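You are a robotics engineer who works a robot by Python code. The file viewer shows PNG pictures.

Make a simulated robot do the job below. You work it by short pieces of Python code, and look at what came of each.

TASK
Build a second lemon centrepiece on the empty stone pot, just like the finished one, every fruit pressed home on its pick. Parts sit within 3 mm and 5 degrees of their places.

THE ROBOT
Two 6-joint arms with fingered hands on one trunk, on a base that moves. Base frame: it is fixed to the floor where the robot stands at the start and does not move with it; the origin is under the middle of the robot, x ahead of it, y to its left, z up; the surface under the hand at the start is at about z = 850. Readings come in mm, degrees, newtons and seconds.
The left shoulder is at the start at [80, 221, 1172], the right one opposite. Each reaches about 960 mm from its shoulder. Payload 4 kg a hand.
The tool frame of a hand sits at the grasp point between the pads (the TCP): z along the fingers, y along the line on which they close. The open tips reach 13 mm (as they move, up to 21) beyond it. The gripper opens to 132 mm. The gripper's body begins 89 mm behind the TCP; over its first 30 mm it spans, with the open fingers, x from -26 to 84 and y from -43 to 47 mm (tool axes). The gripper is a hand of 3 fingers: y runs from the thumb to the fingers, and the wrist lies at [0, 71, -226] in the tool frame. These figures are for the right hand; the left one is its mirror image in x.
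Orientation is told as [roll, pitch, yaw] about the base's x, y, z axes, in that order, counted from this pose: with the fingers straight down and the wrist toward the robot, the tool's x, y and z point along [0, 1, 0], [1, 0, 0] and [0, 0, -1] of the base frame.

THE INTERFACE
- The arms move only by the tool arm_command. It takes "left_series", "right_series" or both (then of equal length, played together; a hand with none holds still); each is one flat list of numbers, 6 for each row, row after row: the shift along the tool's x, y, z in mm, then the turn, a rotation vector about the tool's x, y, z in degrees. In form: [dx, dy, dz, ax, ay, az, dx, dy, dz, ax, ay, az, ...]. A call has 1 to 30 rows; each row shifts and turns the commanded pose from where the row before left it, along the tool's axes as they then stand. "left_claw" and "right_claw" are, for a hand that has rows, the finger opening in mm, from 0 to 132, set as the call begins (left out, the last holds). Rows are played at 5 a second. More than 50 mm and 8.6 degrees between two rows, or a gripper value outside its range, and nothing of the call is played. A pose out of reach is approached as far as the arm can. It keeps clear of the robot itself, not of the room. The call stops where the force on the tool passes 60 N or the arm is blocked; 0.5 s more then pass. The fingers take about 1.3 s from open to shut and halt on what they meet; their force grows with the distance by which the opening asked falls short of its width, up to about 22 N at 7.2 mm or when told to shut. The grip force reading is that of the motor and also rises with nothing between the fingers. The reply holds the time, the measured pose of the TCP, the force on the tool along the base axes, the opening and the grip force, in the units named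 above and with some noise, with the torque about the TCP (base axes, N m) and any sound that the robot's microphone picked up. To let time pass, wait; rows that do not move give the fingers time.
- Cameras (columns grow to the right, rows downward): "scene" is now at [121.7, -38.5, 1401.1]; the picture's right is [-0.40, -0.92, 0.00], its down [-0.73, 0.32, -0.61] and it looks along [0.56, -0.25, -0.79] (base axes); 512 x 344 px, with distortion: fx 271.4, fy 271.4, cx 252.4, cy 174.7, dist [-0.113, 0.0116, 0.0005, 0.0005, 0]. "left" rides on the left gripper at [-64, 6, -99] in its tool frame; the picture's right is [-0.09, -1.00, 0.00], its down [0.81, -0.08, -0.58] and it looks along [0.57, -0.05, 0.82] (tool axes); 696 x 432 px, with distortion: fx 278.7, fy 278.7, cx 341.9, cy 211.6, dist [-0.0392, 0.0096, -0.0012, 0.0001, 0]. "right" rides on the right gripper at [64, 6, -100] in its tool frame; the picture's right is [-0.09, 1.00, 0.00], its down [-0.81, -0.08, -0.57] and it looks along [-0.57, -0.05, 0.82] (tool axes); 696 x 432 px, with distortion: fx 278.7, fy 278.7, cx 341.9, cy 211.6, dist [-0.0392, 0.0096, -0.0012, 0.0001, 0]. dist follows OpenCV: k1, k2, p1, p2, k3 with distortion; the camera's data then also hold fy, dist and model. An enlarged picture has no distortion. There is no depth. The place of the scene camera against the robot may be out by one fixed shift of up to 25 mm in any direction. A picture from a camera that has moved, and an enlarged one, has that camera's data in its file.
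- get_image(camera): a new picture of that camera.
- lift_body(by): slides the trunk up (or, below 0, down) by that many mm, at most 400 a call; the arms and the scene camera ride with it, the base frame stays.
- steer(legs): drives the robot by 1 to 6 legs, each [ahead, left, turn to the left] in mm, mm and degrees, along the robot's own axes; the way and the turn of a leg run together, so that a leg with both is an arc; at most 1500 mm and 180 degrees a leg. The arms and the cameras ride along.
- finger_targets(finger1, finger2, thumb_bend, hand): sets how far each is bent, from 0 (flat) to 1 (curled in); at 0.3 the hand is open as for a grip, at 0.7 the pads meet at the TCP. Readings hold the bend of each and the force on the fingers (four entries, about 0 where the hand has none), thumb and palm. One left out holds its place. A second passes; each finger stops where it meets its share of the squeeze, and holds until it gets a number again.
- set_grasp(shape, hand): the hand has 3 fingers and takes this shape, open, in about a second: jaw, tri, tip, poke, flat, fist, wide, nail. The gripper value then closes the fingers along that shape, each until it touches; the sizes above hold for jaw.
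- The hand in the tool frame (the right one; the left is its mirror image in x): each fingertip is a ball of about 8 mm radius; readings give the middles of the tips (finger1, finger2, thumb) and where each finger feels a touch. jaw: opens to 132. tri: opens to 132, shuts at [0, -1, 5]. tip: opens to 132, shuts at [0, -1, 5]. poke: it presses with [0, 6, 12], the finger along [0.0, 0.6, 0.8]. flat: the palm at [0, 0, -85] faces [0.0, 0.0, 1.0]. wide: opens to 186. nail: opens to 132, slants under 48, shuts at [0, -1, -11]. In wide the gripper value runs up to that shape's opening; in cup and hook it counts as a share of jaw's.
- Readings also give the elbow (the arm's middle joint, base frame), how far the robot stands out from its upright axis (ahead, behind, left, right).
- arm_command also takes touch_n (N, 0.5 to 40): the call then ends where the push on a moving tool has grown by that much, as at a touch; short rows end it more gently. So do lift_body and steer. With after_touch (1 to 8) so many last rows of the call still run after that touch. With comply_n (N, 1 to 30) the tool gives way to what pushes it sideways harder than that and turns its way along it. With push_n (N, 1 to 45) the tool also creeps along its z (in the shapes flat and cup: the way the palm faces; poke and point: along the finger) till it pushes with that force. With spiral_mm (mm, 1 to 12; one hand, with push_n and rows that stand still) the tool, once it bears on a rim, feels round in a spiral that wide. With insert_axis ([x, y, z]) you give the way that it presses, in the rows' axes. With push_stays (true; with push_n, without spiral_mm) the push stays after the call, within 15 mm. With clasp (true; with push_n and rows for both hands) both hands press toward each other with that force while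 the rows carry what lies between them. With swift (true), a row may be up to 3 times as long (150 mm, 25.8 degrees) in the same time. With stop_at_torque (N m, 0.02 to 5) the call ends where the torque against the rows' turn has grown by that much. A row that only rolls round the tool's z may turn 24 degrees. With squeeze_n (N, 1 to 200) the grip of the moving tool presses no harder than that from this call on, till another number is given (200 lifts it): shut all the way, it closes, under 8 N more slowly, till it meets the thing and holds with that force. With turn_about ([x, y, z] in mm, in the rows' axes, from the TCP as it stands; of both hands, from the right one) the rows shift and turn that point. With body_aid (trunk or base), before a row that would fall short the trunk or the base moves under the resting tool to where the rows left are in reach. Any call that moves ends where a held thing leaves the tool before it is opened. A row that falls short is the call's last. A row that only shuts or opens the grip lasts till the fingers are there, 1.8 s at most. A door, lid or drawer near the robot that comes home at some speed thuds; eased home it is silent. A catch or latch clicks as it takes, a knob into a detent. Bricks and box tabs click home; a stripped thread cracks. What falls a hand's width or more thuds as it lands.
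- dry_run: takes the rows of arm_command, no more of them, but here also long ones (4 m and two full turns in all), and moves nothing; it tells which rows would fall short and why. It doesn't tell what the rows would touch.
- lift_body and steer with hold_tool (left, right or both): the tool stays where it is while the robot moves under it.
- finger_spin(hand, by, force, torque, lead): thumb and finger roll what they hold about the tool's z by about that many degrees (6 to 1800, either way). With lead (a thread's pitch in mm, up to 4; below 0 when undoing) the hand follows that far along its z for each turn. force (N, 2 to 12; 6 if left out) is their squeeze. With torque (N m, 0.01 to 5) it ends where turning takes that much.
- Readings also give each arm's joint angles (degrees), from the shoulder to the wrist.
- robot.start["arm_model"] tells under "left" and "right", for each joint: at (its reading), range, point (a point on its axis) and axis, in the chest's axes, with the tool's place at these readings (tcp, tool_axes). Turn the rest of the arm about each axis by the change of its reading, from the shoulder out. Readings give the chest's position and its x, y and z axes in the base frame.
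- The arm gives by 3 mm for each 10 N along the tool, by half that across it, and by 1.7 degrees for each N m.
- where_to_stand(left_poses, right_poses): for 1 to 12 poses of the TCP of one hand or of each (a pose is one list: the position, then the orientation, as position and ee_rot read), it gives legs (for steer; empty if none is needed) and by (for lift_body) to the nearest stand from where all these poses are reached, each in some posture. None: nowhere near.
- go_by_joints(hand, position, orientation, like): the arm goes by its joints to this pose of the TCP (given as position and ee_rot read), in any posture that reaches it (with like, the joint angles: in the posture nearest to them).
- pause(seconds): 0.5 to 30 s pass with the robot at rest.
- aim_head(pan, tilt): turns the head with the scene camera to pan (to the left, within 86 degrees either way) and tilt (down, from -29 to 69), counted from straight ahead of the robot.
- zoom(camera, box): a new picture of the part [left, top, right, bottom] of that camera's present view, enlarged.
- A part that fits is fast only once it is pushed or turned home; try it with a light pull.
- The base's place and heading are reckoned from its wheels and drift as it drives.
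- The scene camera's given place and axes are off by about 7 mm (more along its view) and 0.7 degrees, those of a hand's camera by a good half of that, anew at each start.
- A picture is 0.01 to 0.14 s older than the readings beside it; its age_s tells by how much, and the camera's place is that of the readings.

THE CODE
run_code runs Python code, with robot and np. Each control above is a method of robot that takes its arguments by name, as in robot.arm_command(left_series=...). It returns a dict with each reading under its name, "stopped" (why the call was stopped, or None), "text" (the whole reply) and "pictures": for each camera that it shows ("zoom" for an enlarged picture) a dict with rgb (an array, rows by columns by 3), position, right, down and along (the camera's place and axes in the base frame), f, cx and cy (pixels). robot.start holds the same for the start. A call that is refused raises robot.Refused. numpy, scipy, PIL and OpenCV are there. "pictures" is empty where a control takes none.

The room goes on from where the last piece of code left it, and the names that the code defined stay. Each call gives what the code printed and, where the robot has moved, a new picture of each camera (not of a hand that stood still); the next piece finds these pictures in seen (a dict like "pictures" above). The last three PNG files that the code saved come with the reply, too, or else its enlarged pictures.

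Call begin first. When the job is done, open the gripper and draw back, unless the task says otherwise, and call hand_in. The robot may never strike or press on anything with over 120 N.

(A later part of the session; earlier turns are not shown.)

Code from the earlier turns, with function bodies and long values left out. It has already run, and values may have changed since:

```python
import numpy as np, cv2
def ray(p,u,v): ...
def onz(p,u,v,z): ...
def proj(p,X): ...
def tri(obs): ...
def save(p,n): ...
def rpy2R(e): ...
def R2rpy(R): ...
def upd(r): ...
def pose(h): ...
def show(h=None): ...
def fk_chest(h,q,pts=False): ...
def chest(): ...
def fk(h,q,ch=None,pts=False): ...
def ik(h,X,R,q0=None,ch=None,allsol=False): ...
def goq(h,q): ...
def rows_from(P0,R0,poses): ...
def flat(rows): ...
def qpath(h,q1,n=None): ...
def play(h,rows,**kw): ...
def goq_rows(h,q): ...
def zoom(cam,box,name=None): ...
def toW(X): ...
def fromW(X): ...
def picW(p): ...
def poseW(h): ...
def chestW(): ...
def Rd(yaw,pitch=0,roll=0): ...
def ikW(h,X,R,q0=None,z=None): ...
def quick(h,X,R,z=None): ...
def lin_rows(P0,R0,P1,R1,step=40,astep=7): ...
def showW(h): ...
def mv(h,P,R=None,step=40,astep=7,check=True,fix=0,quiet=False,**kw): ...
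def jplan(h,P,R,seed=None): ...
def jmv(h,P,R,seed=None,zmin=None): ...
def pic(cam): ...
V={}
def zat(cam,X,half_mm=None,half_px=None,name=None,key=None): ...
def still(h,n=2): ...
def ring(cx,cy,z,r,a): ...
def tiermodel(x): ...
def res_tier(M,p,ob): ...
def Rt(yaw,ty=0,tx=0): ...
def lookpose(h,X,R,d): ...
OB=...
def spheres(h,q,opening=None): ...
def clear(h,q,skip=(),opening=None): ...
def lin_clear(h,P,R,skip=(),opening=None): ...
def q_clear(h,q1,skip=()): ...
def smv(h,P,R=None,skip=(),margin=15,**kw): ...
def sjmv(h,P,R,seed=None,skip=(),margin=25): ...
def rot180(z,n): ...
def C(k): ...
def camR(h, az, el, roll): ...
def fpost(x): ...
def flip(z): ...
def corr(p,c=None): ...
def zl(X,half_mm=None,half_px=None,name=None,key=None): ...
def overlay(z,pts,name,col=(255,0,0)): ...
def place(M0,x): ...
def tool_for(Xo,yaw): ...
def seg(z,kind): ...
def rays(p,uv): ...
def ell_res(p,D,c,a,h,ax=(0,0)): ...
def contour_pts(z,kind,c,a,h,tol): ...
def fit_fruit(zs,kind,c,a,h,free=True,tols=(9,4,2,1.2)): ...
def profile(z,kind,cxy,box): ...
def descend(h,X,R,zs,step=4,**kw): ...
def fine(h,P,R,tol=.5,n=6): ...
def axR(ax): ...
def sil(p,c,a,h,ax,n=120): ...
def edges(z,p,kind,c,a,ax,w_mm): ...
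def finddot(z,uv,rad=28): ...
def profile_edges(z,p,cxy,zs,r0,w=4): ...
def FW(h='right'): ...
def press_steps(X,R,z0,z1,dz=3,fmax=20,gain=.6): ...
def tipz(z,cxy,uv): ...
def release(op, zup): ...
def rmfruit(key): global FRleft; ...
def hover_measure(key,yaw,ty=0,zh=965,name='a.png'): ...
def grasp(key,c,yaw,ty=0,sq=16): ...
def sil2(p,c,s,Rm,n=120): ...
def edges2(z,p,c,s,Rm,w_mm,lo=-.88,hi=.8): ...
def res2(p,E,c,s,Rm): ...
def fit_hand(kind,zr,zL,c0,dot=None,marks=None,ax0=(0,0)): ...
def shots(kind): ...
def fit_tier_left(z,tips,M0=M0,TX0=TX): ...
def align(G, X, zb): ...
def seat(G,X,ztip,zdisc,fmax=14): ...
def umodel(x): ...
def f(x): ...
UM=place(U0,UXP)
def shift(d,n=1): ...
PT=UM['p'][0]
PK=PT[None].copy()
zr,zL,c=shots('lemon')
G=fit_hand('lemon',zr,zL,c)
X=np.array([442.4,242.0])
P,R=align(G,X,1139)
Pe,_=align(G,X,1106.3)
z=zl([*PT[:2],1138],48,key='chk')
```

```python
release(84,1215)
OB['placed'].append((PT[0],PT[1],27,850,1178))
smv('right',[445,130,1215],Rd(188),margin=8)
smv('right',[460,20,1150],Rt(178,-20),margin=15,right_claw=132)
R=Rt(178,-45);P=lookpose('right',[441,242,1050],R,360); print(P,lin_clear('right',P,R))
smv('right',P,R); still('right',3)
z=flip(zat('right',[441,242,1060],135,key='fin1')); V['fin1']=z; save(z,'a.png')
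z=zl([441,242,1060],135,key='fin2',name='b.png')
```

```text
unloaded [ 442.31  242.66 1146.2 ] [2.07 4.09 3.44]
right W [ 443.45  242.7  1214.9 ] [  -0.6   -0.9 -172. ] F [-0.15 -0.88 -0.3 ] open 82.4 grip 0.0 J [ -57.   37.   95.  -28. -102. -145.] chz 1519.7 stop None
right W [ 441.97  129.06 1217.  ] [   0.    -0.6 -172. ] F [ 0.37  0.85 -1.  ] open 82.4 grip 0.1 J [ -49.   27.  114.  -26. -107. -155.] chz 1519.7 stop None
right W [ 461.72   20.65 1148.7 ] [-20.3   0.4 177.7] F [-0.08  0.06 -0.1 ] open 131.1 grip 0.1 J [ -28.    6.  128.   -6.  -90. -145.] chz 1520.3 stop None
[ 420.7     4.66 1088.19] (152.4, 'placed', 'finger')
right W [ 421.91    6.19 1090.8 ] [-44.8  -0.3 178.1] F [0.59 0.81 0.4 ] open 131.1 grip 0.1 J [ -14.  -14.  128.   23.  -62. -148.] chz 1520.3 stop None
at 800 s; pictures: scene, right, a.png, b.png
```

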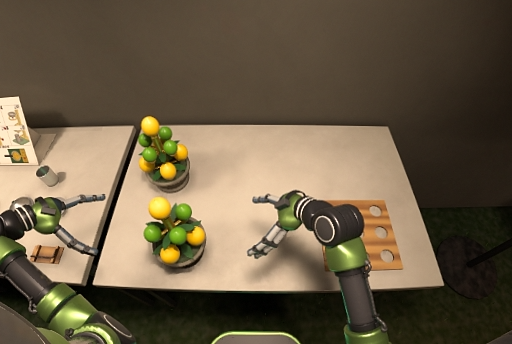

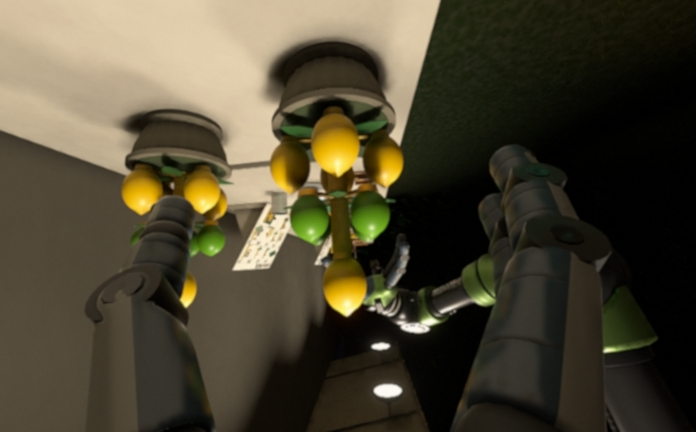

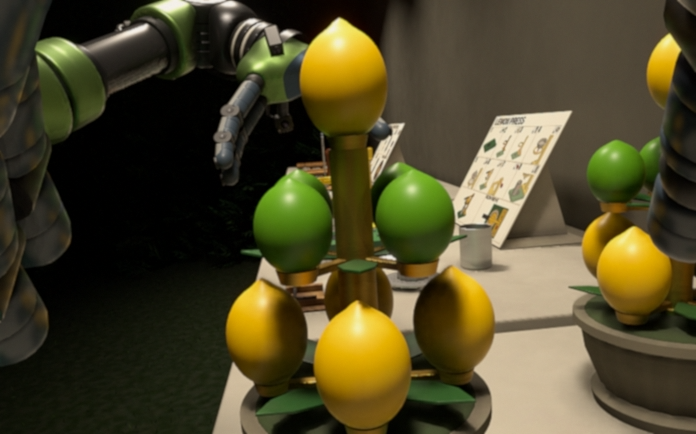

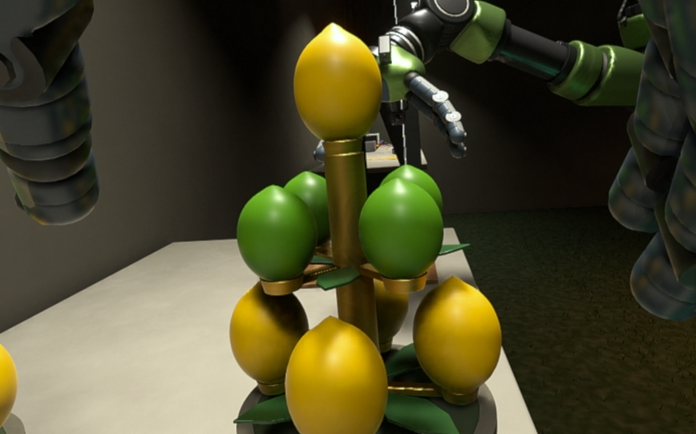

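```python
ax=np.array([441.4,242.3]); A0=-5.3
ideal=np.vstack([ring(*ax,1020.0,61.8,A0),ring(*ax,1086.5,49.6,A0+45),[[*ax,1177.0]]])
smv('right',[450,20,1170],Rt(170,-20))
R=Rt(150,-10);P=lookpose('right',[441,242,1080],R,300); print(P,lin_clear('right',P,R))
smv('right',P,R); still('right',3)
z=flip(zat('right',[441,242,1075],115,key='fin3')); V['fin3']=z
for k,n in(('fin1','a.png'),('fin2','b.png'),('fin3','c.png')): overlay(V[k],ideal,n,(255,0,255))
for k in('fin1','fin2','fin3'): print(k,proj(C(k),ideal).round(0).tolist())
```

```text
right W [ 450.77   18.85 1170.6 ] [-19.9   0.2 169.8] F [ 0.07 -0.42 -0.7 ] open 131.1 grip 0.0 J [ -31.    6.  132.  -13.  -96. -138.] chz 1520.1 stop None
[ 367.83  133.27 1205.22] (-999, 'noik', 0.8333333333333334)
Traceback (most recent call last):
  File "code107", line 6, in <module>
    smv('right',P,R); still('right',3)
    ~~~^^^^^^^^^^^^^
  File "code28", line 52, in smv
    if c[0]<margin: raise RuntimeError(f'clearance {c}')
                    ^^^^^^^^^^^^^^^^^^^^^^^^^^^^^^^^^^^^
RuntimeError: clearance (-999, 'noik', 0.8333333333333334)
at 802 s; pictures: scene, right
```

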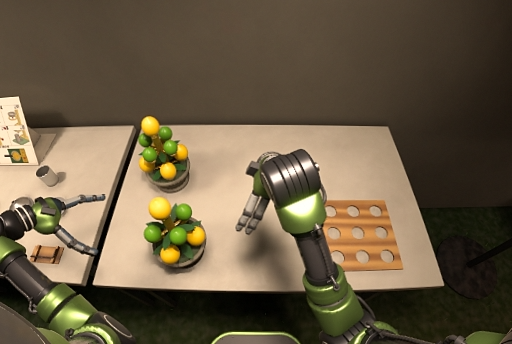

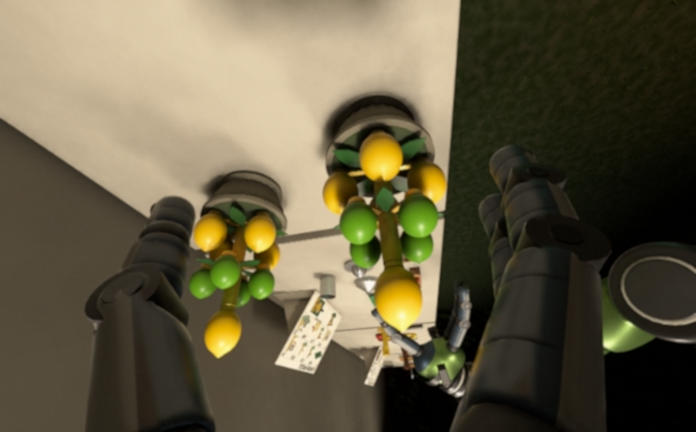

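```python
for yaw,ty in((205,-8),(200,-10),(190,-10)):
    R=Rt(yaw,ty);P=lookpose('right',[441,242,1080],R,300); c=lin_clear('right',P,R); print(P,c)
    if c[0]>25: smv('right',P,R); break
still('right',3)
z=flip(zat('right',[441,242,1080],110,key='fin3')); V['fin3']=z
for k,n in(('fin1','a.png'),('fin2','b.png'),('fin3','c.png')): overlay(V[k],ideal,n,(255,0,255))
for k in('fin1','fin2','fin3'): print(k,proj(C(k),ideal).round(0).tolist(),'mm/px',round(np.linalg.norm(ideal[4]-V[k]['position'])/V[k]['f'],2))
```

```text
[ 486.22  123.73 1209.71] (106.3, 'placed', 'finger')
right W [ 485.32  122.04 1204.2 ] [  -8.    -0.1 -154.8] F [ 0.35 -0.37  0.2 ] open 131.1 grip 0.0 J [ -39.   26.  113.   -2.  -98. -165.] chz 1520.1 stop None
fin1 [[451.0, 266.0], [354.0, 252.0], [261.0, 279.0], [359.0, 302.0], [399.0, 163.0], [297.0, 170.0], [287.0, 179.0], [411.0, 170.0], [338.0, 19.0]] mm/px 0.7
fin2 [[263.0, 279.0], [331.0, 318.0], [454.0, 276.0], [369.0, 251.0], [272.0, 186.0], [396.0, 178.0], [407.0, 165.0], [307.0, 171.0], [332.0, 23.0]] mm/px 0.58
fin3 [[453.0, 318.0], [392.0, 213.0], [263.0, 248.0], [304.0, 366.0], [441.0, 178.0], [322.0, 143.0], [258.0, 226.0], [392.0, 274.0], [353.0, 38.0]] mm/px 0.54
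at 804 s; pictures: scene, right, a.png, b.png, c.png
```

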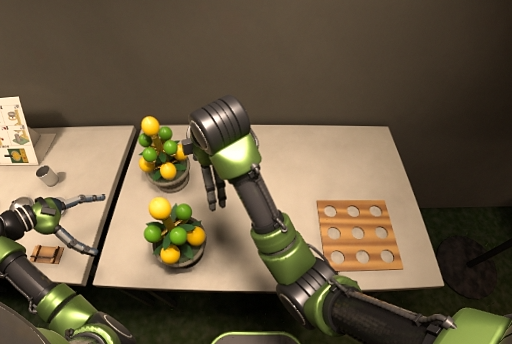

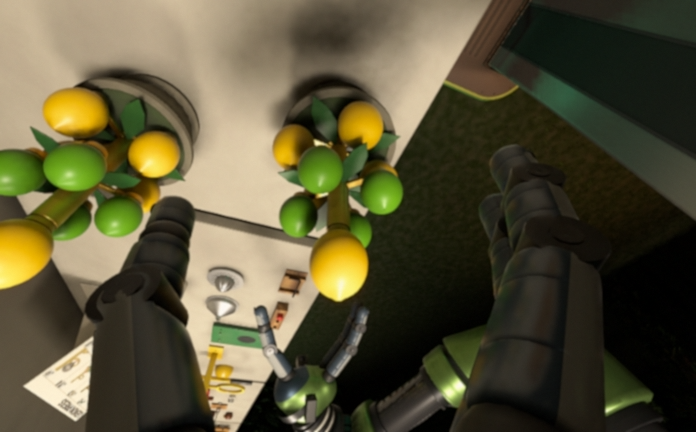

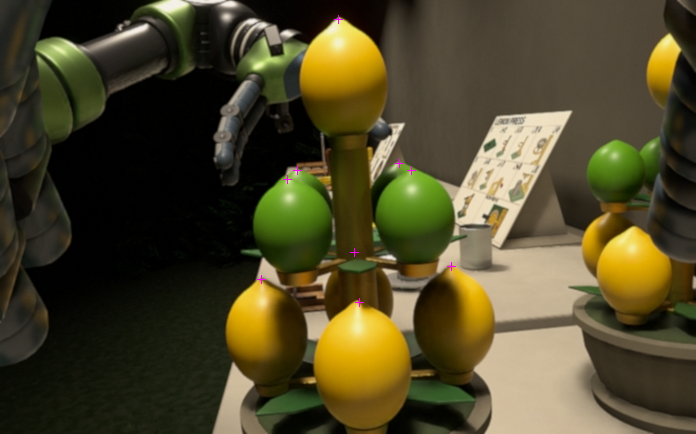

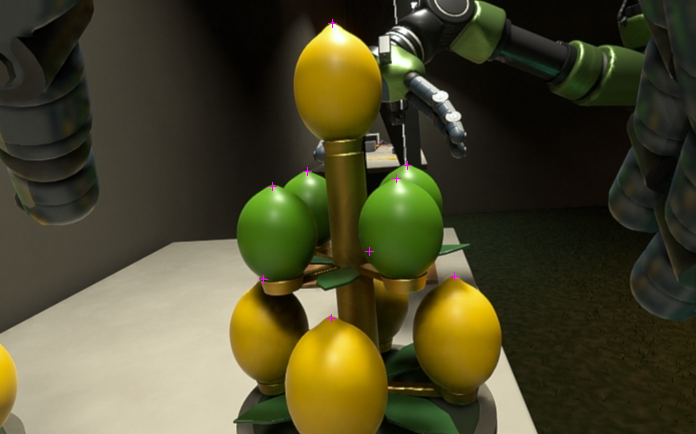

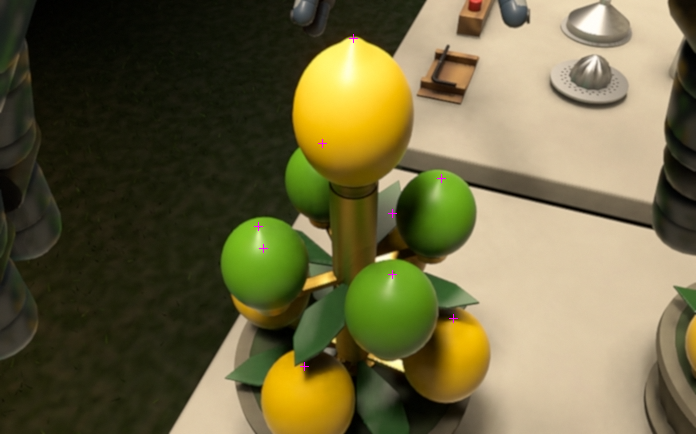

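```python
smv('right',[490,-60,1190],Rt(178,-5))
smv('right',[500,-230,1130],Rd(145))
P,R=poseW('left'); smv('left',[390,540,1130],R)
r=upd(robot.pause(seconds=3))
z=zl([441,242,1045],150,key='fin4'); overlay(z,ideal,'a.png',(255,0,255))
zoom('scene',[100,105,260,275],'b.png')
show()
```

```text
right W [ 490.31  -57.22 1192.9 ] [ -5.   -0.2 177.9] F [ 0.3 -0.1  0.1] open 131.1 grip 0.0 J [ -23.   15.  128.  -12. -104. -161.] chz 1520.7 stop None
right W [ 502.31 -229.72 1130.5 ] [ -0.1   0.2 145.2] F [ 0.1 -0.2 -0.5] open 131.1 grip 0.0 J [  -5.    8.  125.  -24.  -98. -152.] chz 1520.7 stop None
left W [ 385.08  536.15 1129.1 ] [  46.9    8.9 -176.4] F [ 0.18 -0.26  0.  ] open 131.9 grip 0.0 J [  67.   22.   88.   70. -108.  157.] chz 1520.7 stop None
left [901.9, 216.2, 1129.2] [46.7, 8.8, 129.6] F [0.9, 0.6, -0.4] T [-0.01, -0.01, 0.0] open 131.9 grip 0.0 J [67.4, 22.3, 0.0, 88.3, 69.7, -108.3, 157.2] elb [640.2, 317.5, 1185.1]
right [351.2, -328.6, 1130.6] [0.1, 0.4, 91.1] F [0.2, 1.2, 0.2] T [0.0, -0.03, 0.01] open 131.1 grip 0.0 J [-4.7, 7.6, 0.0, 124.8, -24.3, -98.1, -151.9] elb [166.2, -45.2, 1152.9]
stopped None base [241.4, 214.6, -54.5] chest [247.6, 215.6, 1520.7] t 812.1
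at 812 s; pictures: scene, right, left, a.png, b.png
```

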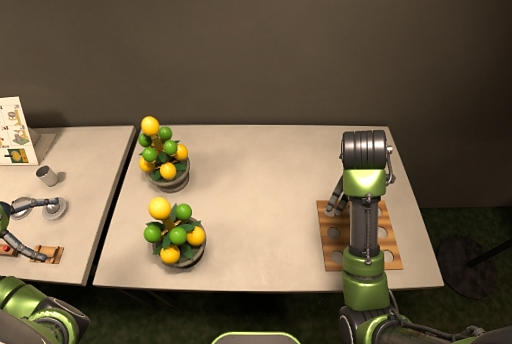

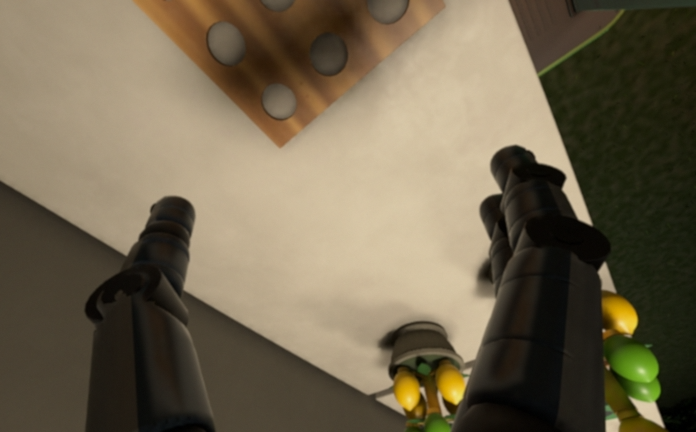

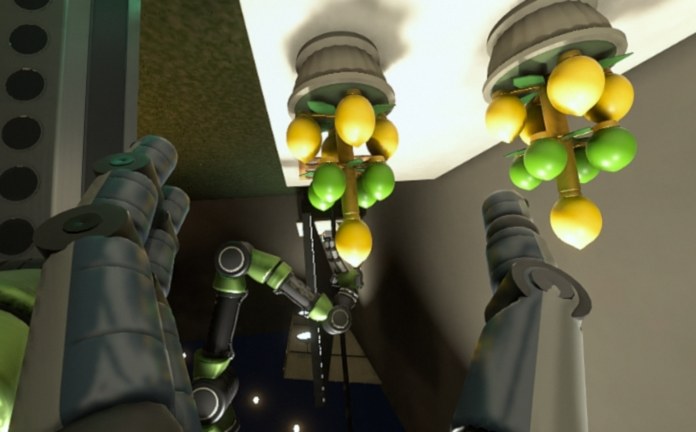

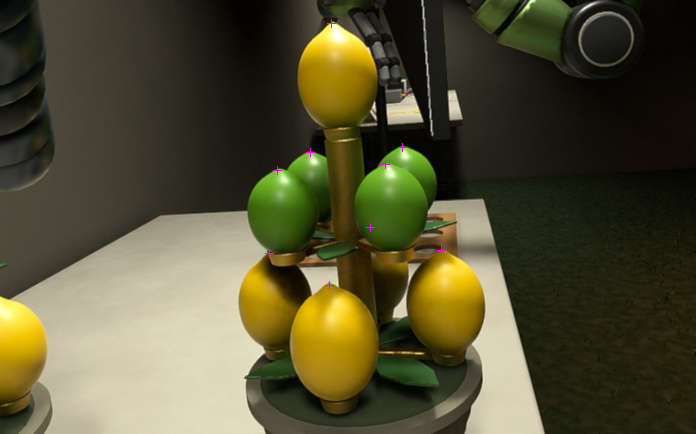

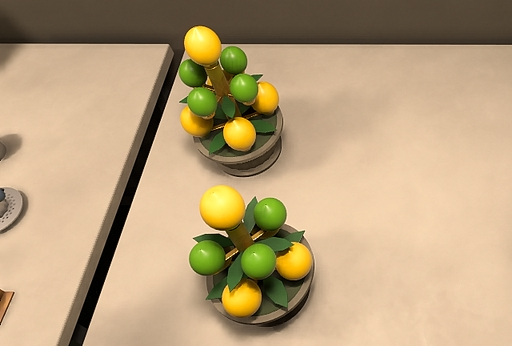

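Request:
hand_in()

```text
Handed in.
```

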